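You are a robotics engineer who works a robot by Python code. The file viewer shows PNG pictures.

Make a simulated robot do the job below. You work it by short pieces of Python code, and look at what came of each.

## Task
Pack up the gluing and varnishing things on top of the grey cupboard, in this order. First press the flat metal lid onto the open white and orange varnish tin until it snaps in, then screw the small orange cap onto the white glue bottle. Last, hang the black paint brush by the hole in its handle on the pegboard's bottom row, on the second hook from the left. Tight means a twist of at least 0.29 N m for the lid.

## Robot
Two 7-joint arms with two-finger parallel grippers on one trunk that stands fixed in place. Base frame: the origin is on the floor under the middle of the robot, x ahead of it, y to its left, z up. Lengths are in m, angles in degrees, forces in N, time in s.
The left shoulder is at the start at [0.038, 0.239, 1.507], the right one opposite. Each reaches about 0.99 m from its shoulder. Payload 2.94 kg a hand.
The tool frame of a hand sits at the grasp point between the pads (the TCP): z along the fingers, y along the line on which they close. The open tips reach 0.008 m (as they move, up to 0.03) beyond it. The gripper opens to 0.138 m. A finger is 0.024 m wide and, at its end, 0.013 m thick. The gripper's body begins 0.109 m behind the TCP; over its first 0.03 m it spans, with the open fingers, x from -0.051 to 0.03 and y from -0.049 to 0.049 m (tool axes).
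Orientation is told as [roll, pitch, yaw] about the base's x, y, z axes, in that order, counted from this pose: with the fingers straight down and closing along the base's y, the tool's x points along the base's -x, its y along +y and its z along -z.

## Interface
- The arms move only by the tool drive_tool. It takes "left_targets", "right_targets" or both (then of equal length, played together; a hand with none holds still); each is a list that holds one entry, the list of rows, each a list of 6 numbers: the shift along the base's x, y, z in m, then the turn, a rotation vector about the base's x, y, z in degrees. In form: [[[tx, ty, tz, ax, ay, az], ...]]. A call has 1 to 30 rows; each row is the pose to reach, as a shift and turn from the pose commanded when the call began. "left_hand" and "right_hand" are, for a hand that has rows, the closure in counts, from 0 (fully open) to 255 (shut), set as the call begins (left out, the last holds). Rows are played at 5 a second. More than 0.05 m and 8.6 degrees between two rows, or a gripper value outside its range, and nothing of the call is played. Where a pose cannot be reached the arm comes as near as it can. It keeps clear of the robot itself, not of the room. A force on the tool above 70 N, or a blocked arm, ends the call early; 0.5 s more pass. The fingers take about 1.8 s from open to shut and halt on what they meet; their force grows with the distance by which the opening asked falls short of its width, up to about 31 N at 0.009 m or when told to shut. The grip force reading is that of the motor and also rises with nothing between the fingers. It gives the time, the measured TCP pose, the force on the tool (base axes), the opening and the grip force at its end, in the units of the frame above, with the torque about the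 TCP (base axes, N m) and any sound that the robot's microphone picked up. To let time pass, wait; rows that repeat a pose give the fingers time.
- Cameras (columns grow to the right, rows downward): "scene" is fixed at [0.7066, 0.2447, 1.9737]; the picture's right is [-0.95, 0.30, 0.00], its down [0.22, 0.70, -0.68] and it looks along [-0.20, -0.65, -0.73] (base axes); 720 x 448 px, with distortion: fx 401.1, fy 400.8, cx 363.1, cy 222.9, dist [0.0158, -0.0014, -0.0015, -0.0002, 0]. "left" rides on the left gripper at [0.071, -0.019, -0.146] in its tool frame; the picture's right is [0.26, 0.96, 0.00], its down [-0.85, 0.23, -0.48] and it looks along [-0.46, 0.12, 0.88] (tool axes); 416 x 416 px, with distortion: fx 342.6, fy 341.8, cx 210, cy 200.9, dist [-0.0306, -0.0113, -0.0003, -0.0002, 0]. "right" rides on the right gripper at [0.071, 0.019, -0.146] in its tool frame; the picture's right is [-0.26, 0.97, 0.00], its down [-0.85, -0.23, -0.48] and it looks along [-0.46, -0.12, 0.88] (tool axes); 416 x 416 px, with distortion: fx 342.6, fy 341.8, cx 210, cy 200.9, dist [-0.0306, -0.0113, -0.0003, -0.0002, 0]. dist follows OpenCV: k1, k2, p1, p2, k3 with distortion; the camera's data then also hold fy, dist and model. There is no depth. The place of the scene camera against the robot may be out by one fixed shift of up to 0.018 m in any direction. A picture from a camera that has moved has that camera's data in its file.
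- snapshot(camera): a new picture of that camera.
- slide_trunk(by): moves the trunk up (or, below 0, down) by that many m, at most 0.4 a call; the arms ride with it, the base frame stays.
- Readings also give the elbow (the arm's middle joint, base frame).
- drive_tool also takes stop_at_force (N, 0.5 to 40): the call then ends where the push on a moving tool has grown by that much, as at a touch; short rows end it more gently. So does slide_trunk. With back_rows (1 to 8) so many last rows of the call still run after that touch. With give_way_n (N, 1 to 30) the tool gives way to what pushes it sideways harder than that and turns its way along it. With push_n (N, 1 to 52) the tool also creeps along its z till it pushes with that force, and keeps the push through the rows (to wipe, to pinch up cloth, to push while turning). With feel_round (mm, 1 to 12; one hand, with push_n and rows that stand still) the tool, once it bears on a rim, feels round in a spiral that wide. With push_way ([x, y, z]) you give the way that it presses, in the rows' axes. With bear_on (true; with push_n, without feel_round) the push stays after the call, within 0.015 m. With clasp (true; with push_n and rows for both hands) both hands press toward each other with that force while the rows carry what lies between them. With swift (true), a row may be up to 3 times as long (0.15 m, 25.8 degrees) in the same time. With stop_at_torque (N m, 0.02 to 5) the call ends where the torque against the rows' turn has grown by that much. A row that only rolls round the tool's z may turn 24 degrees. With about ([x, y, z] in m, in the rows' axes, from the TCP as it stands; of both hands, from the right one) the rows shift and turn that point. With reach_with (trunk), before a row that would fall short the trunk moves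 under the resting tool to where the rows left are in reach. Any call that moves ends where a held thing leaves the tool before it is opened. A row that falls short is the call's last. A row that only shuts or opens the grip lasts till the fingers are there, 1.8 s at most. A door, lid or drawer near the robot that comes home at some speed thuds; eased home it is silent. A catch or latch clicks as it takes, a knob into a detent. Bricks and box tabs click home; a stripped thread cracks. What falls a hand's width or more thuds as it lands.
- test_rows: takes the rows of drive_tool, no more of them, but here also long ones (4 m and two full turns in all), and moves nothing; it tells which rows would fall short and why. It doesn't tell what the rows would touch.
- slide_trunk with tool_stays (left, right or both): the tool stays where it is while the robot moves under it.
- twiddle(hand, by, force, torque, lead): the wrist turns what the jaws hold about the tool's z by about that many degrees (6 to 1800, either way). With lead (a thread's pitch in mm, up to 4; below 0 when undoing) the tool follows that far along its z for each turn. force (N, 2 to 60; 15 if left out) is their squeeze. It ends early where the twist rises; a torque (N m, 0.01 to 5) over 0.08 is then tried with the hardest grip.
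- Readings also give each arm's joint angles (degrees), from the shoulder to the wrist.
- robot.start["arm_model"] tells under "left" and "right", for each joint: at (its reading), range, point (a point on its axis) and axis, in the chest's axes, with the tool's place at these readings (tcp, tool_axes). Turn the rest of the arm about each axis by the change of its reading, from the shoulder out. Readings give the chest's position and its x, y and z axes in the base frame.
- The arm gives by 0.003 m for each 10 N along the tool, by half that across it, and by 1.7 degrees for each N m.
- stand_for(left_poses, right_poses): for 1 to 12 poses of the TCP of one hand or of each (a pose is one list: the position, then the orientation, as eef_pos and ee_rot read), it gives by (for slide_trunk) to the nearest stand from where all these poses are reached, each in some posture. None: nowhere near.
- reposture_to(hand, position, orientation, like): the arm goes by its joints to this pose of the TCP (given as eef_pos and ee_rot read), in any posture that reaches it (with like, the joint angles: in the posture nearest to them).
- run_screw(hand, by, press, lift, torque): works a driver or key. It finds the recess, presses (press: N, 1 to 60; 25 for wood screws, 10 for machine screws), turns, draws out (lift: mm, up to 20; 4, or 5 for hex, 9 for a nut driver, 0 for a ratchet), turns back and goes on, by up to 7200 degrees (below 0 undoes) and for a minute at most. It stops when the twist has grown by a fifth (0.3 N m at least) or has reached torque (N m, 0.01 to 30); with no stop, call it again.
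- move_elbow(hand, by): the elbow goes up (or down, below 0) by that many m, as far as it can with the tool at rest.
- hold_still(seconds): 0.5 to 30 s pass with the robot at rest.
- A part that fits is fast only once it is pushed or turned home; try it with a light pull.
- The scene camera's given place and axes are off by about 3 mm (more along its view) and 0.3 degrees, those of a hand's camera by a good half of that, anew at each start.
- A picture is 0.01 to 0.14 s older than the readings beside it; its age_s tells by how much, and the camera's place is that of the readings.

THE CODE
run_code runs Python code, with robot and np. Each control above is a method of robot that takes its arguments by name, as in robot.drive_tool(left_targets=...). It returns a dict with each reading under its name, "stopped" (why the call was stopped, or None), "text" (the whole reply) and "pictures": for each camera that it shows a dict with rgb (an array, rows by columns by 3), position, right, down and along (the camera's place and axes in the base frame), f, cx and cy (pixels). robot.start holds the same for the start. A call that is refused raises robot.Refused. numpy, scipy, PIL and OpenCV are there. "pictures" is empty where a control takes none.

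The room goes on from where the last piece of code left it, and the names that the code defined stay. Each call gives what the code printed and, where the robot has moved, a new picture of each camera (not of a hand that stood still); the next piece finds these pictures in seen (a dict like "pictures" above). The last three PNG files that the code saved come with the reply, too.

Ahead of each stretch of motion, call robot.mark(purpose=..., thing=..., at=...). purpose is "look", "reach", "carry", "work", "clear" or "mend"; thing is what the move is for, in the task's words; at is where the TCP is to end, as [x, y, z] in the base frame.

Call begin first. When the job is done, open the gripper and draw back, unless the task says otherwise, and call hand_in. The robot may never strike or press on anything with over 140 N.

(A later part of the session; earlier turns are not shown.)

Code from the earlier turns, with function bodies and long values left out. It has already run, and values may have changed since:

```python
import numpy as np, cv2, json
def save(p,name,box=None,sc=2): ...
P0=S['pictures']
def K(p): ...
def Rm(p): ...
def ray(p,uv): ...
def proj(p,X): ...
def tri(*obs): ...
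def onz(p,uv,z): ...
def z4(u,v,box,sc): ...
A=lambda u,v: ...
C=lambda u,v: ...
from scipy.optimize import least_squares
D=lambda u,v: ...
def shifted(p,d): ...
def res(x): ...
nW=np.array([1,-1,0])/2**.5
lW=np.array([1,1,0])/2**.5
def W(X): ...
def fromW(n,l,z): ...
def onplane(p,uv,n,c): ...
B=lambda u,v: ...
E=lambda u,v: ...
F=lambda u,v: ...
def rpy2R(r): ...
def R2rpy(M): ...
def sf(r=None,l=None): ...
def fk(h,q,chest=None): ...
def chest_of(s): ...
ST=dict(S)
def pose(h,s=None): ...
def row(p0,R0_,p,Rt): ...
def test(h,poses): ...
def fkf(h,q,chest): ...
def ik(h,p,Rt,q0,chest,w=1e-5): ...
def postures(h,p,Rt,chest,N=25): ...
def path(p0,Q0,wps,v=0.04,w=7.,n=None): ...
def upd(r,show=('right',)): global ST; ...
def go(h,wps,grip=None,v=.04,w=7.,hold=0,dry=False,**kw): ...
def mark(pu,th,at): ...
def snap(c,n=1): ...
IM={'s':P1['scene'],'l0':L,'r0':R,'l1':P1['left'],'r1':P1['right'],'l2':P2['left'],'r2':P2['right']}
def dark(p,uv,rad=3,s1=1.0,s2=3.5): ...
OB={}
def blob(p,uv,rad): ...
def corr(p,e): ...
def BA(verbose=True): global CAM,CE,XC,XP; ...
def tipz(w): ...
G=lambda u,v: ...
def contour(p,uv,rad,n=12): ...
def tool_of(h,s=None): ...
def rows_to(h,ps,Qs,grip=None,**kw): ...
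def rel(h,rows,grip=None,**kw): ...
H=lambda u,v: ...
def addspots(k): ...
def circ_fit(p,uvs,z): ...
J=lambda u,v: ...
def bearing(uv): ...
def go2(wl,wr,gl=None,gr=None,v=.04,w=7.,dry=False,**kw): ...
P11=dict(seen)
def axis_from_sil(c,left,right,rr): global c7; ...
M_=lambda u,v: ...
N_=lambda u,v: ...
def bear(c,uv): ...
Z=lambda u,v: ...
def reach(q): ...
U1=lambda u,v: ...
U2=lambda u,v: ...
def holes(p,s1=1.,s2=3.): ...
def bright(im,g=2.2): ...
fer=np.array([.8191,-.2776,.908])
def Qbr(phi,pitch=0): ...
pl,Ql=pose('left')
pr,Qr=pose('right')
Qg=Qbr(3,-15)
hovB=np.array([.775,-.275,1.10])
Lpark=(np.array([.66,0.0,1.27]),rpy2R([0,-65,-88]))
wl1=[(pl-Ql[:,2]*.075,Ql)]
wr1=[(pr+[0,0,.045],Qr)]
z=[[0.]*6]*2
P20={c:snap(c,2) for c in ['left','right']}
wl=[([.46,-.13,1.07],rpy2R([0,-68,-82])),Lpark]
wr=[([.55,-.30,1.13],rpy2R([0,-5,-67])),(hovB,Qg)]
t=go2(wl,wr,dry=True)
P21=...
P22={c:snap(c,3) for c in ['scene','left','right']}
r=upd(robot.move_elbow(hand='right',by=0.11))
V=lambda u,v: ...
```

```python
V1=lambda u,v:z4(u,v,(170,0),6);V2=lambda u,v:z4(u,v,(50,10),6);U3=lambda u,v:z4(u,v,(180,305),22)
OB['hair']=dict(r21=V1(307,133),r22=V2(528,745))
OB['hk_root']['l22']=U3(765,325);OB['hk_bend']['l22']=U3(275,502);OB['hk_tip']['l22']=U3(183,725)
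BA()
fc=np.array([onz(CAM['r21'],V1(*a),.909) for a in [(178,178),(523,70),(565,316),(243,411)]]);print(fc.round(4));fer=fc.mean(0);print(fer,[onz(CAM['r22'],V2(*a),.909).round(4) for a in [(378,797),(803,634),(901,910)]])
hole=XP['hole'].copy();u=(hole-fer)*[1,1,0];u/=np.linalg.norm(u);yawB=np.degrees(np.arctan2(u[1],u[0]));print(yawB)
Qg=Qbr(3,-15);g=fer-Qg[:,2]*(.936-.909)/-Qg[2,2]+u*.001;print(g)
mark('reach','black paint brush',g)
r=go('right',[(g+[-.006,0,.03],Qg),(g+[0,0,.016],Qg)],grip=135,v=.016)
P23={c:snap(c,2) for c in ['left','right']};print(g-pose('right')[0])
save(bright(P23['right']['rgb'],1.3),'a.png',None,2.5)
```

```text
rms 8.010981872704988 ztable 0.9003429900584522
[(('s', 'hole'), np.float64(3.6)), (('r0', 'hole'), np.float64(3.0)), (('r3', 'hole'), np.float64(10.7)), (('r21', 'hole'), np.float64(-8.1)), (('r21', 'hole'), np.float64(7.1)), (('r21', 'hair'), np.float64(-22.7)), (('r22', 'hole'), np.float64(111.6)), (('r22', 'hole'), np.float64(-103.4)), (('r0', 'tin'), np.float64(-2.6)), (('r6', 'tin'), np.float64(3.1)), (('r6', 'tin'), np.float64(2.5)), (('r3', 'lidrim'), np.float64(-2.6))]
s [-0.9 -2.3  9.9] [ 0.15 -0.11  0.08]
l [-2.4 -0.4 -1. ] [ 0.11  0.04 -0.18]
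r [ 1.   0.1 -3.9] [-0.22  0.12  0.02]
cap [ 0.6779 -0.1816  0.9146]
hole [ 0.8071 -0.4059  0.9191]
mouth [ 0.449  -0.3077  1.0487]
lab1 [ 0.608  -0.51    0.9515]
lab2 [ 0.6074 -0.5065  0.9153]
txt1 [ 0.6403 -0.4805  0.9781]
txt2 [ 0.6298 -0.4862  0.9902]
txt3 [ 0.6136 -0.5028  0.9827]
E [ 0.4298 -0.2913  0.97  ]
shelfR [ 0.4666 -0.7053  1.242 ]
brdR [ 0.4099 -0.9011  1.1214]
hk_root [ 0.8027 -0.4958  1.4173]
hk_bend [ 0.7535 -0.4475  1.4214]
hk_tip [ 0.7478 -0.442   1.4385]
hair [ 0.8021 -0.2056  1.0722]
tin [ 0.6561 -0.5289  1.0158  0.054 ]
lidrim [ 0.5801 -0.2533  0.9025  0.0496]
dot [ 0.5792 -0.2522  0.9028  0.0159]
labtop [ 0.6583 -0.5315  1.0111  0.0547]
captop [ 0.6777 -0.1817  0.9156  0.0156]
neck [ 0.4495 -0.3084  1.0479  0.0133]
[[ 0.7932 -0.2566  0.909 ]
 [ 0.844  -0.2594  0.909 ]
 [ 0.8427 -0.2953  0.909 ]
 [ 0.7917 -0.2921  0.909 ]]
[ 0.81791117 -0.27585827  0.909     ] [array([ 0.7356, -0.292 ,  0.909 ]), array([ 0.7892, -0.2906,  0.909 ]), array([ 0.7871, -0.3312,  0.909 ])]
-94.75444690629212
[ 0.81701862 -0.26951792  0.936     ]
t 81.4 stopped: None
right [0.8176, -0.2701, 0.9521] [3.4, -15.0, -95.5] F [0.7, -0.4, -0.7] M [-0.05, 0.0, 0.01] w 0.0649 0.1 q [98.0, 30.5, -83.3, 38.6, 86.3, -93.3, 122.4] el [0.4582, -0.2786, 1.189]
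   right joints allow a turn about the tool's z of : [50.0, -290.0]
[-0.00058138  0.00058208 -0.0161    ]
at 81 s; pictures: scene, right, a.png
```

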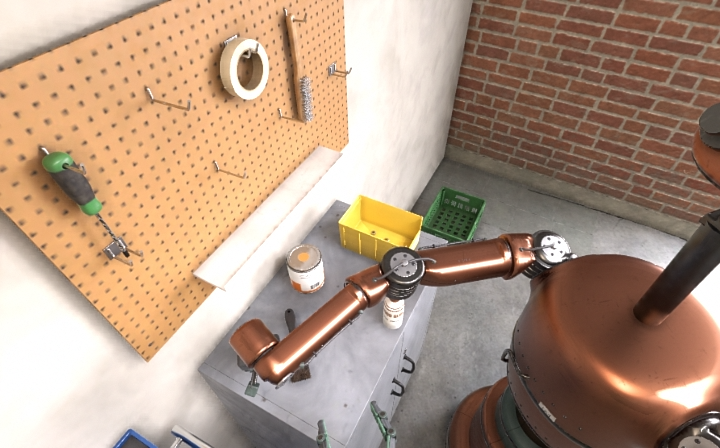

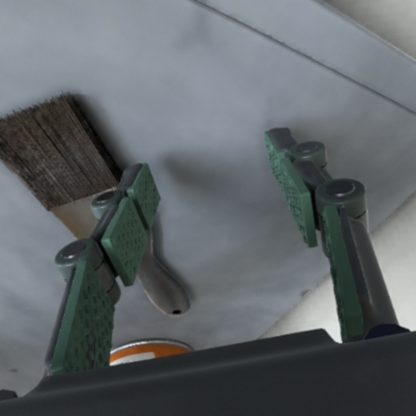

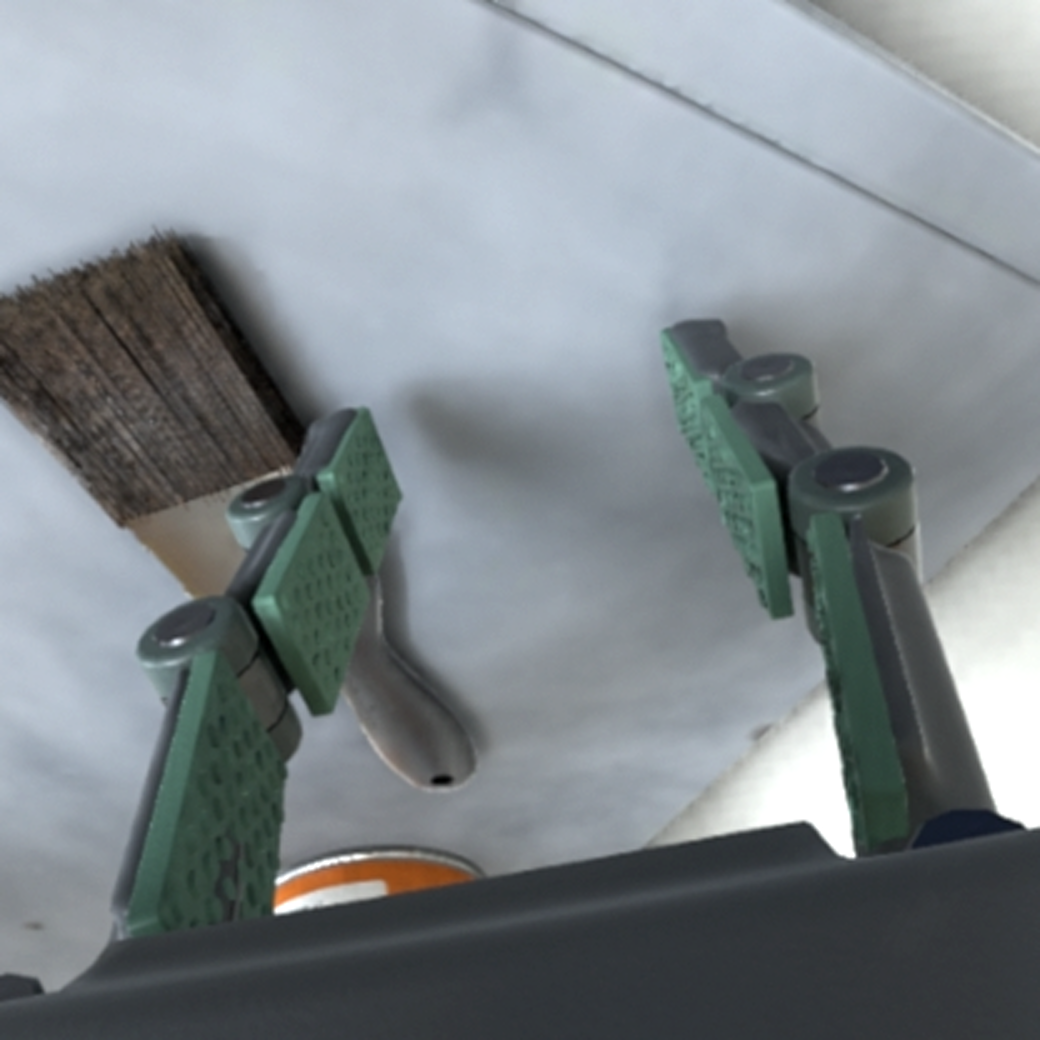

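```python
IM['r23']=P23['right']
del OB['hole']['r22'];OB['hair']=dict(r22=V2(528,745),r23=G(187,502));OB['hole2']=dict(r22=V(365,998),r23=G(441,779))
BA()
fc=np.array([onz(CAM['r22'],V2(*a),.909).round(4) for a in [(378,797),(803,634),(901,910),(88,300),(600,92)]]);print(fc)
print([onz(CAM['r23'],G(*a),z).round(4) for a,z in [((122,526),.909),((172,232),.909),((441,779),.913)]],onz(CAM['r22'],V(365,998),.913))
Ps=snap('scene',2)
im=np.hstack([p['rgb'][190:420,230:440] for p in [P0['scene'],P21['scene'],P22['scene'],Ps]]);save(im,'a.png',None,2)
save(P23['left'],'b.png',None,2.5)
```

```text
rms 0.6613773331550514 ztable 0.8991317597385265
[(('r6', 'tin'), np.float64(2.7)), (('r6', 'tin'), np.float64(2.6)), (('r3', 'lidrim'), np.float64(-2.7))]
s [-1.5 -7.2 10.6] [-0.04 -0.13  0.09]
l [-2.3 -0.5 -0.5] [ 0.15 -0.01 -0.17]
r [-0.1 -0.3 -2.9] [-0.31  0.04  0.03]
cap [ 0.6787 -0.1834  0.9134]
hole [ 0.812  -0.4098  0.9135]
mouth [ 0.4489 -0.3094  1.048 ]
lab1 [ 0.6075 -0.5107  0.9515]
lab2 [ 0.6072 -0.5083  0.9149]
txt1 [ 0.6393 -0.4809  0.9788]
txt2 [ 0.6288 -0.4865  0.9909]
txt3 [ 0.6125 -0.5024  0.9843]
E [ 0.4297 -0.2909  0.9698]
shelfR [ 0.4661 -0.7057  1.2415]
brdR [ 0.4095 -0.903   1.1209]
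hk_root [ 0.8029 -0.4988  1.4175]
hk_bend [ 0.7537 -0.4505  1.4217]
hk_tip [ 0.748  -0.4449  1.4388]
hair [ 0.737  -0.2693  0.9217]
hole2 [ 0.739  -0.4142  0.9213]
tin [ 0.6559 -0.5306  1.0155  0.054 ]
lidrim [ 0.5802 -0.255   0.9015  0.0497]
dot [ 0.5795 -0.254   0.9015  0.016 ]
labtop [ 0.6567 -0.531   1.0118  0.0538]
captop [ 0.6786 -0.1835  0.9142  0.0157]
neck [ 0.4496 -0.3093  1.0478  0.0134]
[[ 0.7149 -0.2759  0.909 ]
 [ 0.7666 -0.2747  0.909 ]
 [ 0.7645 -0.3137  0.909 ]
 [ 0.7165 -0.2171  0.909 ]
 [ 0.7688 -0.2169  0.909 ]]
[array([ 0.7097, -0.2778,  0.909 ]), array([ 0.7666, -0.2162,  0.909 ]), array([ 0.7336, -0.4274,  0.913 ])] [ 0.73671523 -0.42527688  0.913     ]
at 81 s; pictures: a.png, b.png
```

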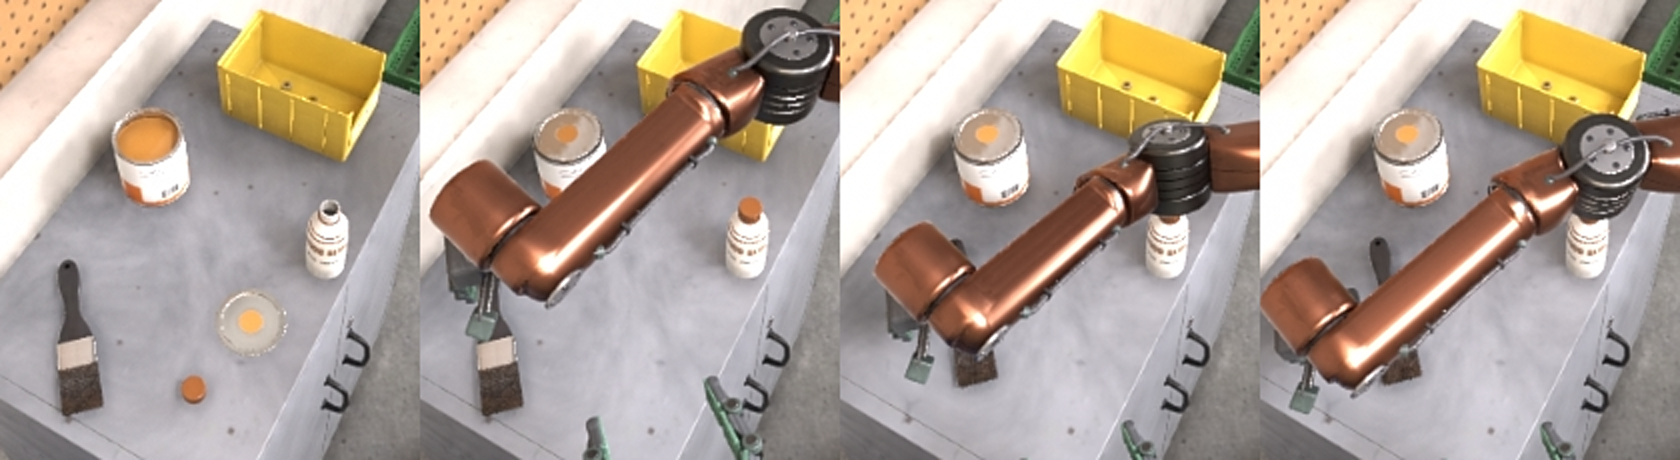

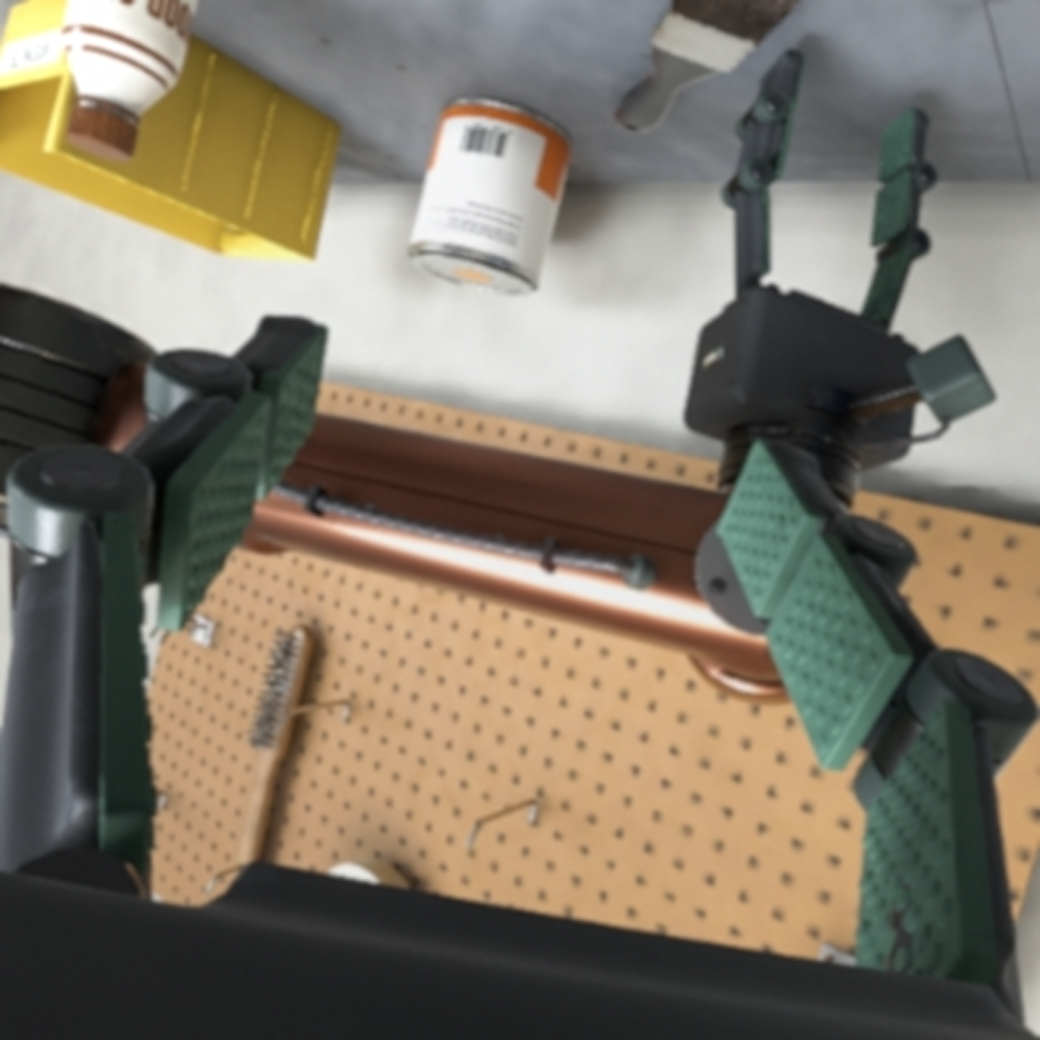

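```python
del OB['hair'],OB['hole2'],IM['r22'],IM['r23']
import io,contextlib
with contextlib.redirect_stdout(io.StringIO()): BA()
Pn={c:snap(c,2) for c in ['scene','left','right']};cn={c:corr(Pn[c],CE[c[0]]) for c in Pn};cn['scene']=CAM['s']
hs=dark(Pn['scene'],(288.5,311),3)[0];hr=dark(Pn['right'],G(441,779),4)[0];hl=dark(Pn['left'],G(632,127),2)
print(hs,hr,G(441,779),hl)
print(tri((cn['scene'],hs),(cn['right'],hr)),onz(cn['scene'],hs,.9135),onz(cn['right'],hr,.9135),onz(cn['left'],G(632,127),.9135))
print(onz(cn['right'],G(33,926),.8992),XP['spot4'])
print([onz(cn['right'],G(*a),z).round(4) for a,z in [((122,526),.908),((193,597),.908),((0,400),.908),((172,232),.908),((303,440),.908)]])
```

```text
(np.float64(288.40733902975234), np.float64(310.84442050574444)) (np.float64(176.0372440930075), np.float64(311.6675368393964)) (176.1, 311.3) ((np.float64(251.85109039265885), np.float64(50.35328603991091)), np.float64(14.545422493514607))
(array([ 0.7346, -0.4254,  0.9144]), [0.0009, 0.0009]) [ 0.73528656 -0.4266725   0.9135    ] [ 0.73347168 -0.42599352  0.9135    ] [ 0.73602758 -0.42895981  0.9135    ]
[ 0.51348032 -0.47090276  0.8992    ] [ 0.57074411 -0.47650359  0.89913741]
[array([ 0.7088, -0.2778,  0.908 ]), array([ 0.7091, -0.3085,  0.908 ]), array([ 0.709 , -0.2345,  0.908 ]), array([ 0.766, -0.216,  0.908]), array([ 0.7635, -0.2727,  0.908 ])]
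at 81 s; pictures: none, as the robot has not moved
```

```python
fer=np.array([.7352,-.2925,.908]);yawB=-90.3;u=np.array([np.cos(np.radians(yawB)),np.sin(np.radians(yawB)),0]);Qg=Qbr(0,-15)
g=np.r_[fer[:2]-u[:2]*.0065,.934]
mark('reach','black paint brush',g)
r=go('right',[([.778,-.278,.963],Qbr(1.5,-15)),(g+[0,0,.02],Qg)],grip=128,v=.02)
P24={c:snap(c,2) for c in ['left','right']};print(g-pose('right')[0])
save(bright(P24['right']['rgb'],1.3),'a.png',None,2.5)
```

```text
t 83.3 stopped: None
right [0.7353, -0.287, 0.9527] [0.2, -15.2, -90.4] F [-0.4, 0.3, 0.3] M [0.03, -0.02, 0.0] w 0.0688 0.1 q [96.2, 49.8, -82.7, 75.8, 89.5, -95.8, 135.5] el [0.4236, -0.3951, 1.2131]
   right joints allow a turn about the tool's z of : [30.0, -300.0]
[-6.59662351e-05  9.99910900e-04 -1.87000000e-02]
at 83 s; pictures: scene, right, a.png
```

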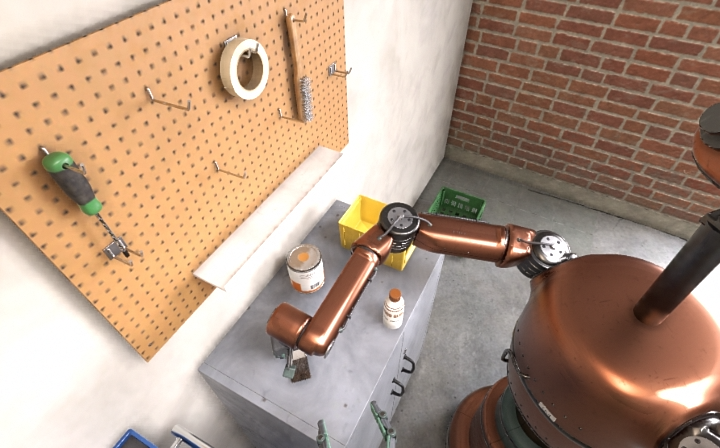

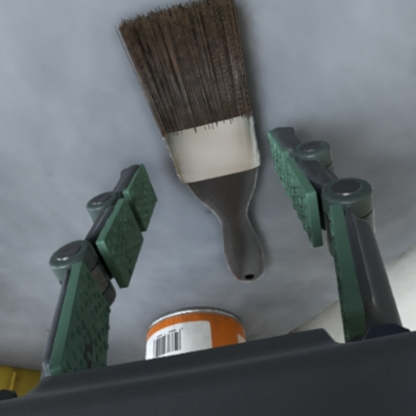

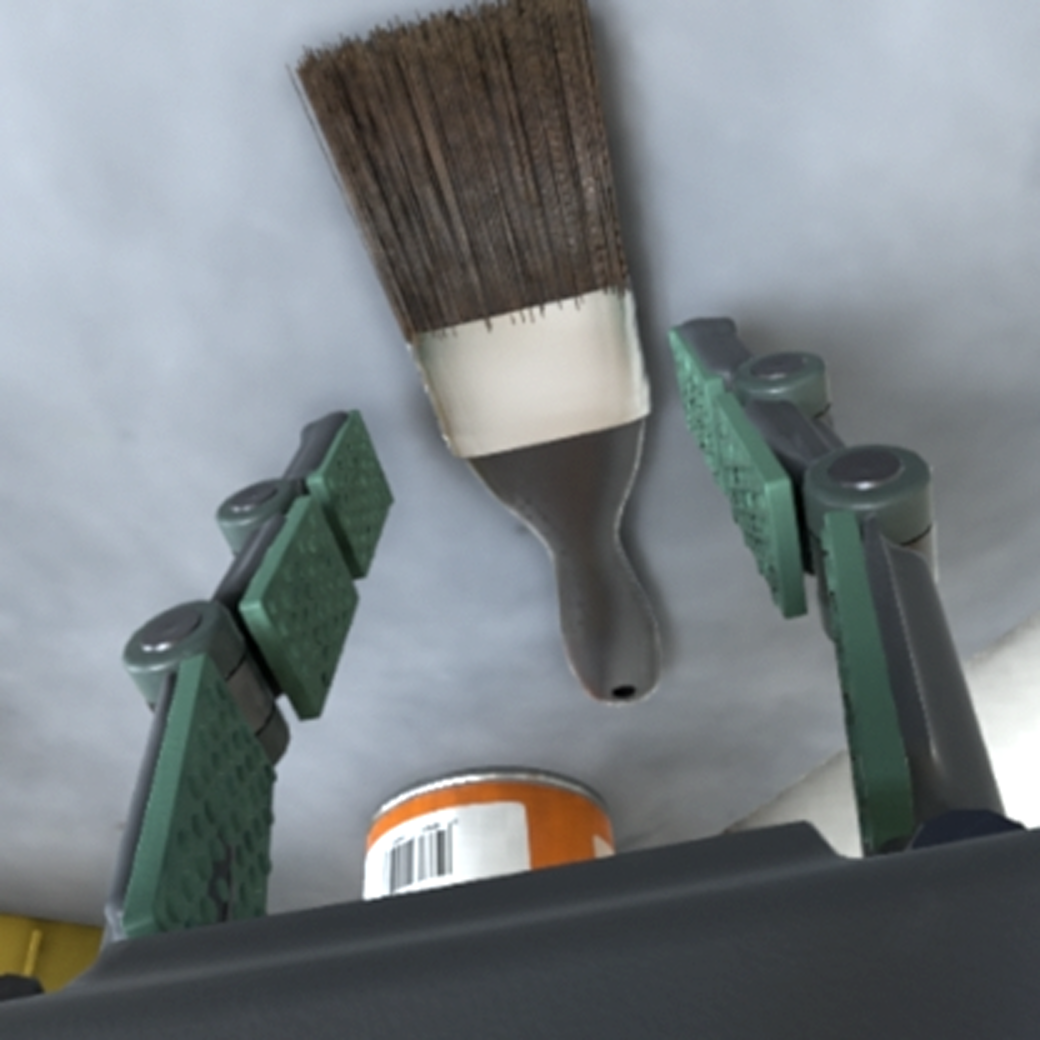

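```python
c24=corr(P24['right'],CE['r'])
fc=np.array([onz(c24,G(*a),.908).round(4) for a in [(407,342),(632,285),(651,411),(452,454)]]);print(fc,fc.mean(0))
h24=dark(P24['right'],G(623,691),3)[0];print(onz(c24,h24,.9135),tri((c24,h24),(cn['right'],hr),(cn['scene'],hs)),tri((c24,G(488,318)),(cn['right'],G(187,502))))
off=fc.mean(0)-fer;print(off)
if np.linalg.norm(off)<.004:
    g[:2]+=off[:2]
    r=go('right',[(g,Qg)],v=.008,stop_at_force=6)
    r=rel('right',[[0,0,0]],grip=255)
    P25={c:snap(c,3) for c in ['scene','left','right']};ST25=dict(ST)
    save(bright(P25['right']['rgb'],1.3),'a.png',None,2.5)
```

```text
[[ 0.7119 -0.278   0.908 ]
 [ 0.7643 -0.2792  0.908 ]
 [ 0.7627 -0.3155  0.908 ]
 [ 0.711  -0.313   0.908 ]] [ 0.737475 -0.296425  0.908   ]
[ 0.73315515 -0.42688365  0.9135    ] (array([ 0.7341, -0.4257,  0.9142]), [0.0008, 0.0006, 0.0013]) (array([ 0.7322, -0.2734,  0.9147]), [0.0002, 0.0002])
[ 0.002275 -0.003925  0.      ]
at 83 s; pictures: none, as the robot has not moved
```

```python
g[:2]+=off[:2];yawB=-91.8;Qg=Qbr(0,-15)
r=go('right',[(g,Qg)],v=.008,stop_at_force=6)
P25a=snap('right',2)
r=rel('right',[[0,0,0]],grip=255)
P25={c:snap(c,3) for c in ['scene','left','right']};ST25=dict(ST)
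save(bright(P25['right']['rgb'],1.3),'a.png',None,2.5)
```

```text
t 84.9 stopped: None
right [0.7375, -0.2893, 0.9353] [-0.2, -14.6, -91.6] F [0.3, -1.2, 0.0] M [-0.03, -0.02, 0.02] w 0.0688 0.0 q [95.3, 48.9, -83.8, 73.9, 89.9, -94.1, 135.6] el [0.4211, -0.3944, 1.2069]
   right joints allow a turn about the tool's z of : [30.0, -300.0]
t 86.4 stopped: None
right [0.7372, -0.2896, 0.9356] [-0.3, -14.5, -91.6] F [0.8, 0.3, -0.5] M [0.02, -0.02, 0.0] w 0.0507 30.2 q [95.2, 49.0, -83.6, 73.9, 90.0, -94.2, 135.5] el [0.4252, -0.3967, 1.2063]
   left_mean force : [-0.18, -0.14, -0.26]
   right_mean force : [0.02, 0.0, 0.21]
   right joints allow a turn about the tool's z of : [30.0, -300.0]
at 86 s; pictures: scene, right, a.png
```

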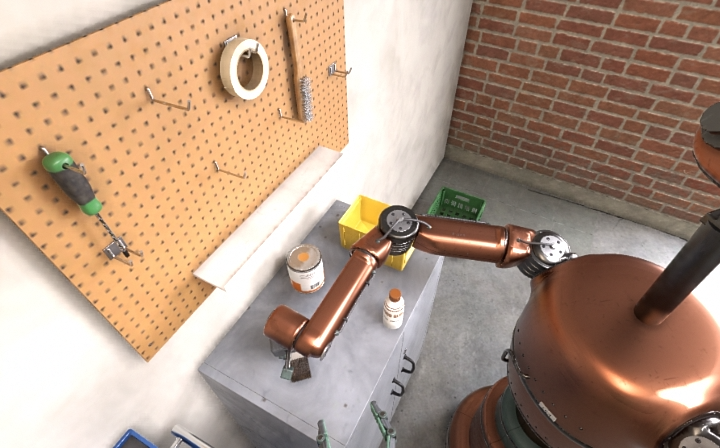

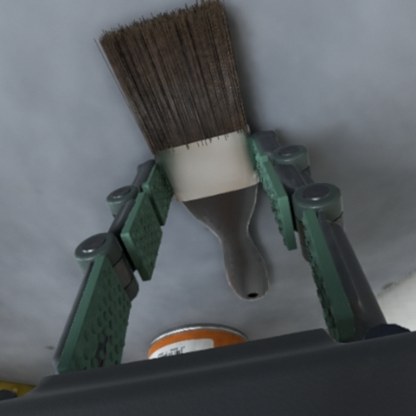

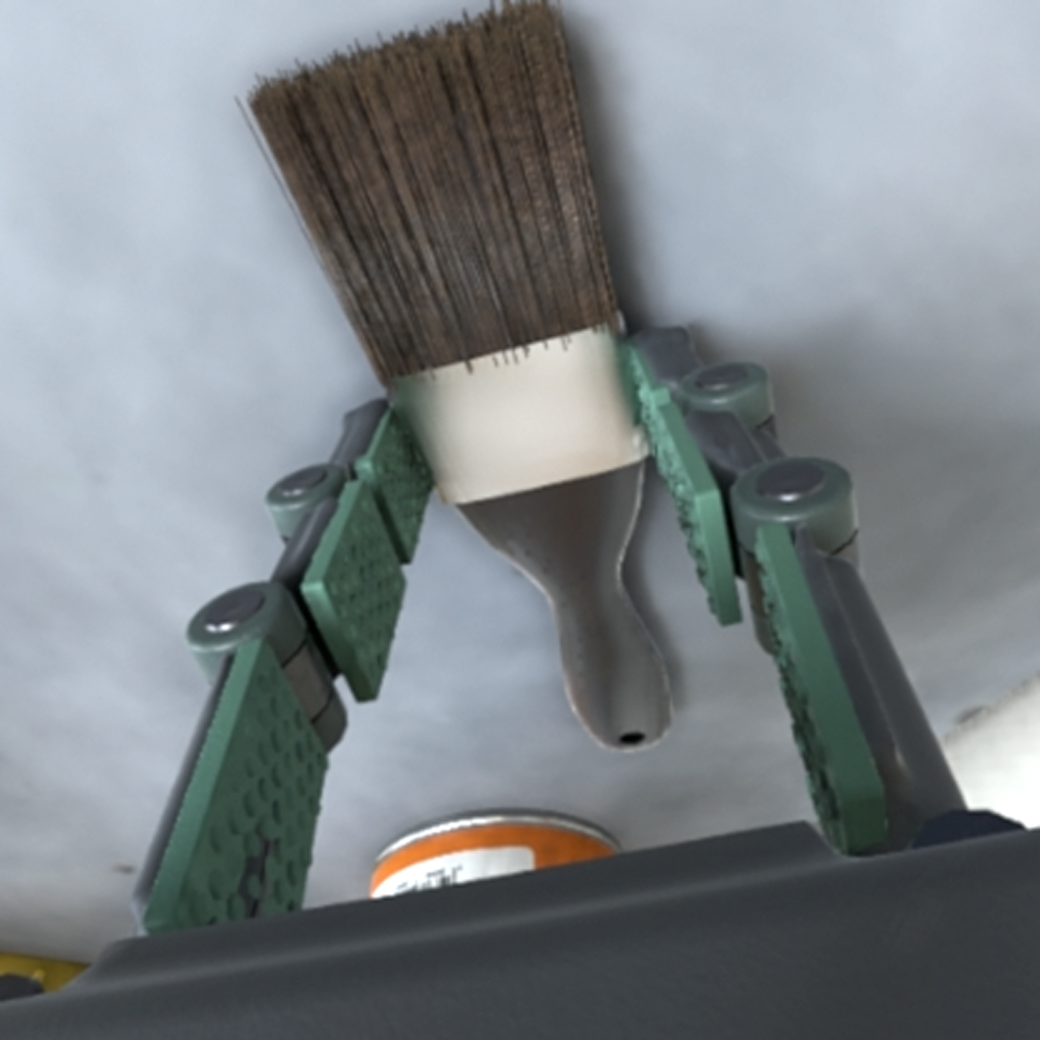

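```python
c25=corr(P25['right'],CE['r']);h25=dark(P25['right'],G(631,738),3)[0];T=tool_of('right')
for z in [.9135,.9145,.9155]:print(T(onz(c25,h25,z)).round(4))
holeT=T(onz(c25,h25,.9145));aT=np.array([0,0,-1.])@pose('right')[1];print(aT,h25)
Qh=rpy2R([0,-45,-45]);p=pose('right')[0]
wr=[(p+[-.012,.008,.05],rpy2R([0,-18,-87])),(fromW(.645,.225,1.11),Qh)]
t=go('right',wr,dry=True,v=.03);print(t)
if 'every' in t[1]:
    mark('carry','black paint brush',fromW(.715,.214,1.40))
    r=go('right',wr,v=.03)
    P26={c:snap(c,2) for c in ['scene','left','right']};ST26=dict(ST)
    p,Q=pose('right');print(W(p+Q@holeT),dark(P26['right'],h25,5))
```

```text
[-0.1259  0.0009  0.0554]
[-0.1246  0.001   0.054 ]
[-0.1232  0.0012  0.0526]
[0.25038    0.00506919 0.96813437] (np.float64(252.59864281849497), np.float64(294.982260879715))
(13, 'every row is in reach')
t 89.5 stopped: None
right [0.6146, -0.2974, 1.1099] [0.3, -45.4, -45.5] F [0.5, -0.7, 0.2] M [0.01, 0.01, 0.02] w 0.0507 29.8 q [110.2, 71.8, -87.1, 128.9, 70.8, -104.0, 121.2] el [0.3267, -0.4905, 1.3064]
   right joints allow a turn about the tool's z of : [50.0, -290.0]
[0.7708 0.2245 1.1607] ((np.float64(251.3169967223773), np.float64(294.92576807788726)), np.float64(48.25367535322643))
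at 89 s; pictures: scene, right
```

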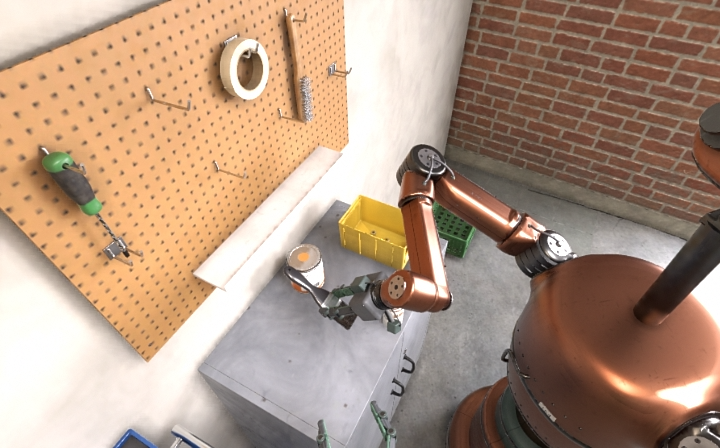

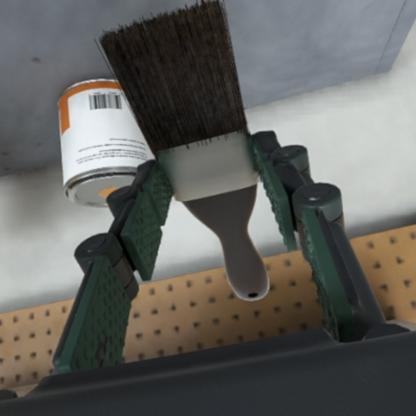

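```python
r=upd(robot.slide_trunk(by=0.25),('left','right'))
P27={c:snap(c,4) for c in ['scene','left','right']};ST27=dict(ST)
save(bright(P27['right']['rgb'],1.2),'a.png',(190,250,310,360),9)
```

```text
t 92.9 stopped: None
left [0.66, -0.0006, 1.4101] [0.4, -64.9, -88.3] F [0.0, -0.1, 0.5] M [0.03, 0.01, -0.03] w 0.0919 0.1 q [65.6, 30.0, -12.6, 85.8, 98.1, -84.4, -30.5] el [0.3887, 0.3568, 1.3109]
right [0.615, -0.2964, 1.3583] [0.5, -45.4, -45.5] F [1.3, 0.1, -0.6] M [0.01, 0.06, -0.03] w 0.0507 30.6 q [83.9, 62.2, -63.9, 120.6, 59.3, -115.1, 111.0] el [0.3283, -0.4804, 1.465]
at 93 s; pictures: scene, right, left, a.png
```

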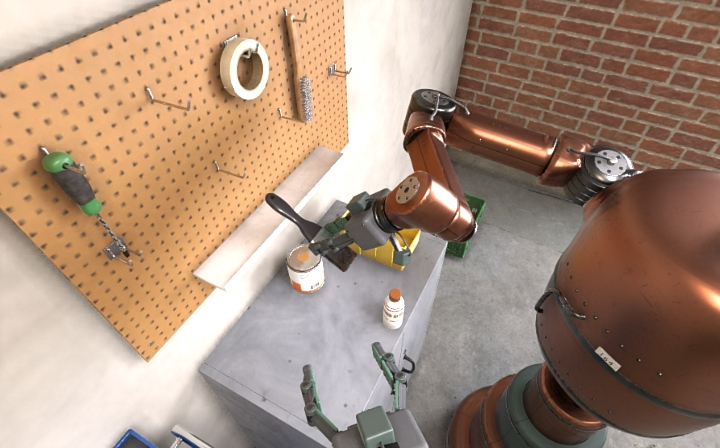

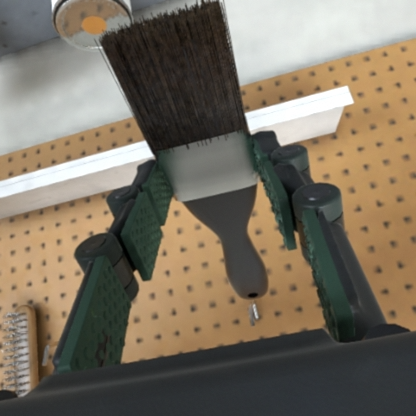

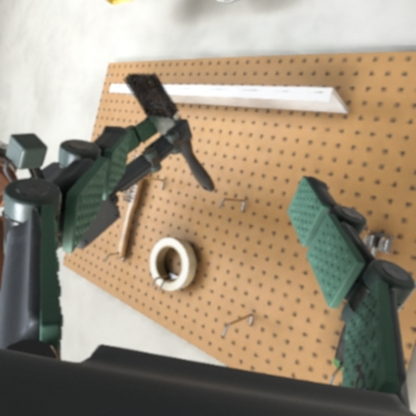

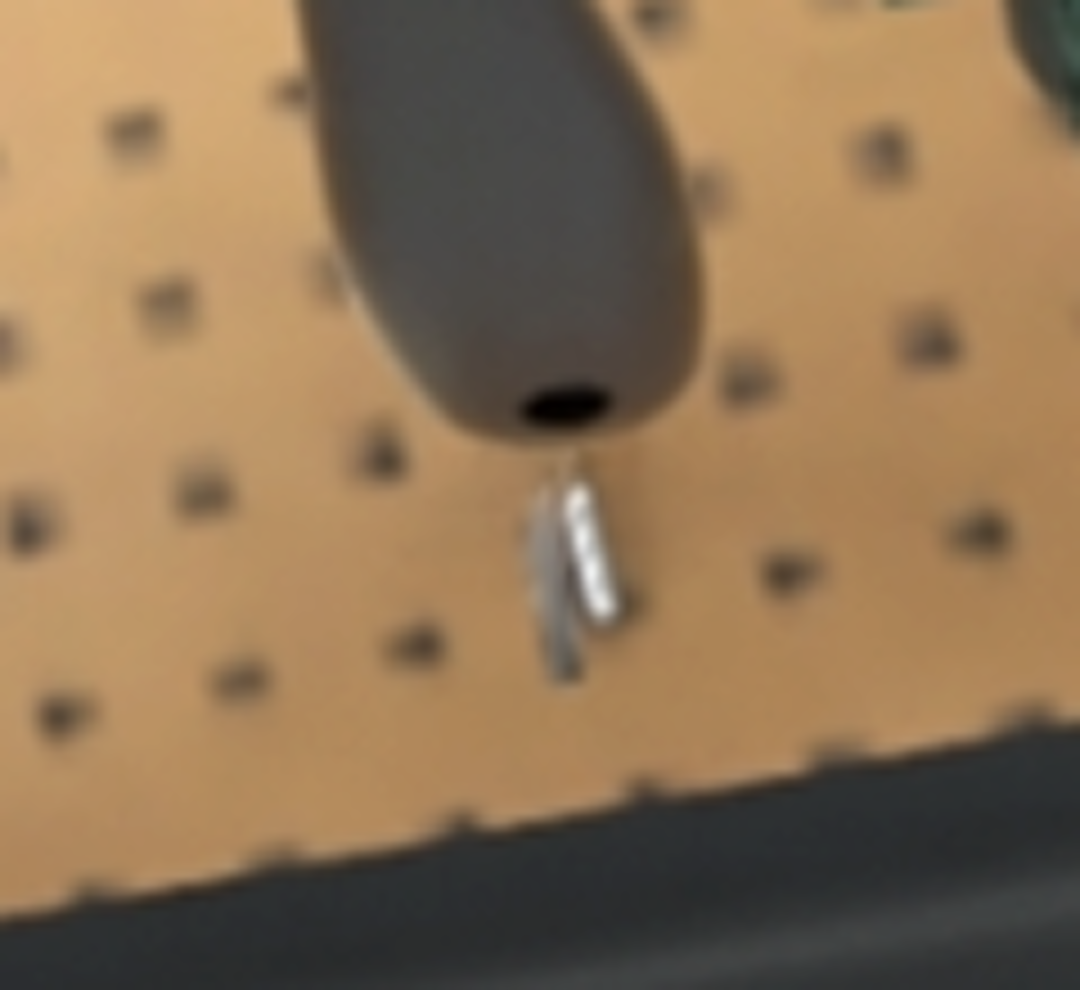

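```python
GR=np.array([.928,.2128,1.4635,.0254,.0258])
def assoc(c,Hs,R_=.2,tol=.004):
    Wp=np.array([W(onplane(c,uv,nW,GR[0]))[1:] for uv in Hs]);ij=np.round((Wp-GR[1:3])/GR[3:5]);e=Wp-GR[1:3]-ij*GR[3:5]
    near=(abs(Wp[:,0]-.214)<R_*1.3)&(abs(Wp[:,1]-1.42)<R_)&(Wp[:,1]>1.25)&~((abs(Wp[:,0]-.19)<.06)&(abs(Wp[:,1]-1.41)<.045))
    m=near&(np.linalg.norm(e-np.median(e[near],0),axis=1)<tol);return Hs[m],ij[m]
def gridX(ij,g): return np.outer(np.full(len(ij),g[0]),nW)+np.outer(g[1]+ij[:,0]*g[3],lW)+np.outer(g[2]+ij[:,1]*g[4],[0,0,1])
views=[(CAM['s'],P27['scene']),(corr(P27['left'],CE['l']),P27['left']),(corr(P27['right'],CE['r']),P27['right']),(CAM['l1'],IM['l1']),(CAM['l2'],IM['l2']),(CAM['l22'],IM['l22'])]
HS=[holes(p,1.2,3.5) for c,p in views];cs=[c for c,p in views]
for R_ in [.12,.22]:
    As=[assoc(c,h,R_) for c,h in zip(cs,HS)]
    def f(x):
        r=[]
        for i,((c,p),(uv,ij)) in enumerate(zip(views,As)):
            e=x[5+6*i:11+6*i];r+=[((proj(corr(c,e),gridX(ij,x))-uv)/.3).ravel(),e/(np.r_[[.003]*3,[.003]*3] if i==0 else np.r_[[.001]*3,[.002]*3])]
        return np.concatenate(r)
    o2=least_squares(f,np.r_[GR,np.zeros(6*len(views))],x_scale=1e-3,loss='soft_l1');GR=o2.x[:5];cs=[corr(c,o2.x[5+6*i:11+6*i]) for i,(c,p) in enumerate(views)]
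    print(GR.round(5),[len(a[0]) for a in As],np.sqrt(np.mean(o2.fun**2)),np.median(abs(o2.fun)))
print((o2.x[5:].reshape(-1,6)*1000).round(1))
CS27=cs
save(bright(P27['left']['rgb'],1.15),'a.png',(185,160,255,220),16);save(bright(P27['scene']['rgb'],1.8),'b.png',(258,185,298,220),24);save(P27['scene'],'c.png',(228,162,258,187),32)
```

```text
[0.9269  0.21402 1.46247 0.02547 0.02544] [109, 81, 30, 88, 97, 69] 0.5168107918624633 0.26995386854357173
[0.92615 0.21382 1.46251 0.02545 0.02544] [288, 216, 68, 222, 192, 133] 0.6634441419332692 0.30032795882282437
[[-1.  -3.5  1.  -3.2  1.3  0.2]
 [ 0.9 -0.8 -0.2  1.  -1.6  0.8]
 [-0.3  0.6 -1.4 -0.  -0.1 -1.5]
 [ 0.2 -0.2 -0.6  0.6 -0.4 -0.9]
 [ 0.2 -0.4  0.1  0.6 -0.3 -0.5]
 [-0.2  0.7  1.1  0.9 -0.2  2.2]]
at 93 s; pictures: a.png, b.png, c.png
```

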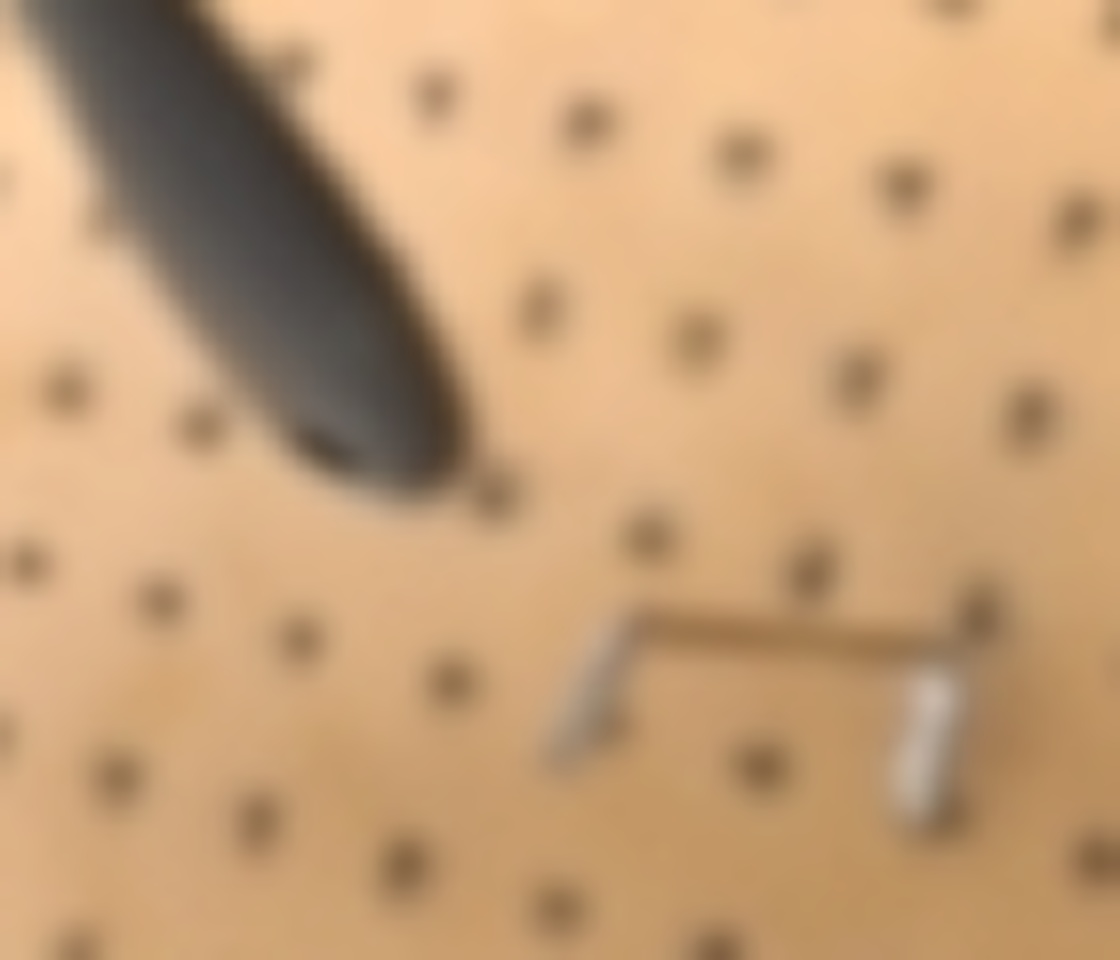

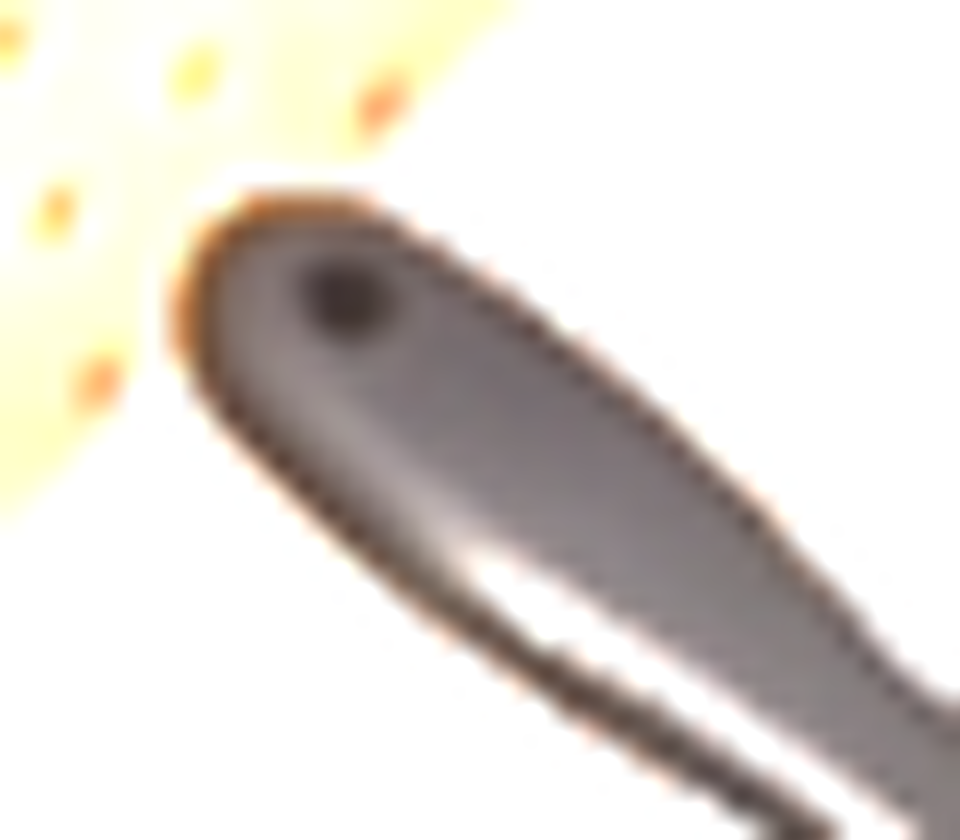

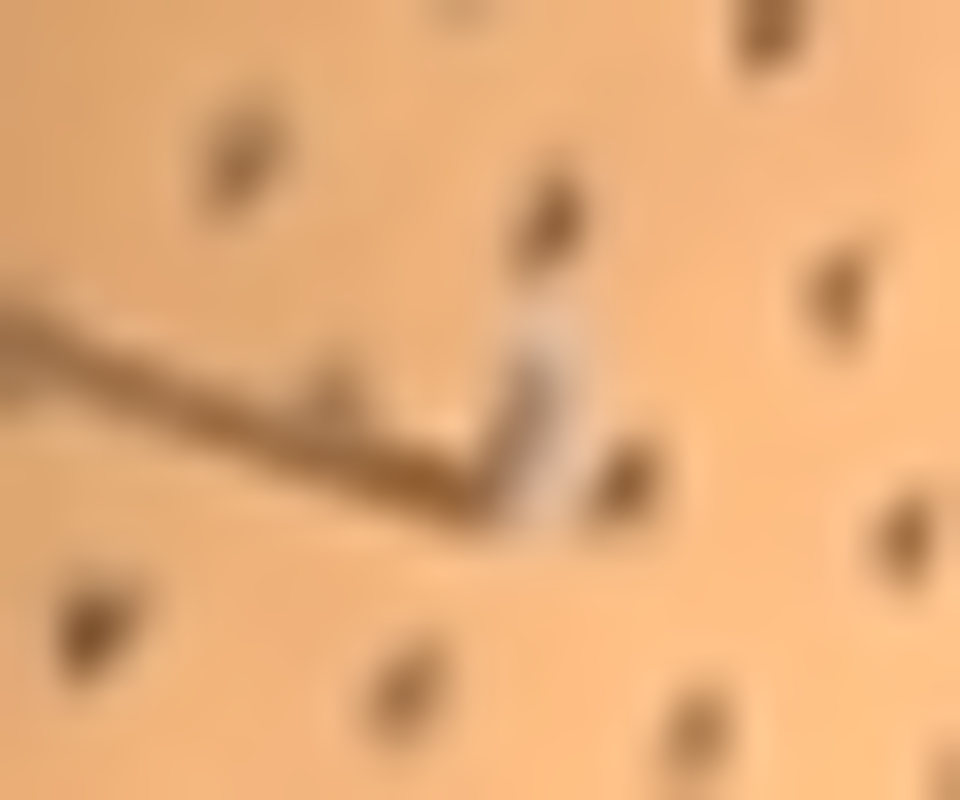

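```python
cS,cL,cR,c1,c2,c22=CS27
La=lambda u,v:z4(u,v,(185,160),16);Ra=lambda u,v:z4(u,v,(190,250),9);Sa=lambda u,v:z4(u,v,(228,162),32)
tip=tri((cS,Sa(548,335)),(cL,La(563,757)),(cR,Ra(566,668)),(c1,OB['hk_tip']['l1']),(c2,OB['hk_tip']['l2']))
bend=tri((cS,Sa(520,505)),(cL,La(628,622)),(cR,Ra(538,500)),(c1,OB['hk_bend']['l1']),(c2,OB['hk_bend']['l2']))
root=tri((cS,OB['hk_root']['s']),(cL,La(945,652)),(cR,Ra(568,465)),(c1,OB['hk_root']['l1']),(c2,OB['hk_root']['l2']))
hR=dark(P27['right'],h25,4)[0];hS=z4(347,298,(258,185),24)
hl_=tri((cS,hS),(cL,La(325,447)),(cR,hR))
for a in [tip,bend,root,hl_]:print(W(a[0]),a[1])
tip,bend,root,hl_=tip[0],bend[0],root[0],hl_[0]
print(tool_of('right')(hl_).round(4),holeT.round(4))
d=W(tip-bend);print(np.degrees(np.arctan2(d[2],-d[0])))
# shelf lip
for a,b in [((347,87),(331.5,87)),((353,103),(327,103))]: x=tri((cR,a),(cL,b));print(W(x[0]),x[1])
print(W(onplane(cL,(347,113),nW,GR[0])))
p,Q=pose('right');aw=Q@aT
print('bristle end',[tool_of('right')(onplane(cR,G(*a),aw,(hl_+aw*.007)@aw)).round(4) for a in [(250,95),(400,42),(555,5)]])
save(P27['left'],'a.png',(300,70,370,130),12)
```

```text
[0.8443 0.2134 1.438 ] [0.0009, 0.0002, 0.0007, 0.0002, 0.0004]
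[0.851  0.2139 1.4211] [0.0012, 0.0006, 0.0014, 0.0008, 0.0004]
[0.9208 0.2138 1.4171] [0.0002, 0.0004, 0.0007, 0.0002, 0.0008]
[0.7732 0.2246 1.4102] [0.0003, 0.0004, 0.0007]
[-1.273e-01 -1.000e-04  5.520e-02] [-0.1246  0.001   0.054 ]
68.37416436504822
[0.8285 0.3688 1.2205] [0.001, 0.001]
[0.8264 0.368  1.2438] [0.0009, 0.0009]
[0.9262 0.3686 1.2273]
bristle end [array([ 0.0766, -0.0279,  0.0098]), array([ 0.0774, -0.0007,  0.0095]), array([0.0759, 0.0252, 0.0097])]
at 93 s; pictures: a.png
```

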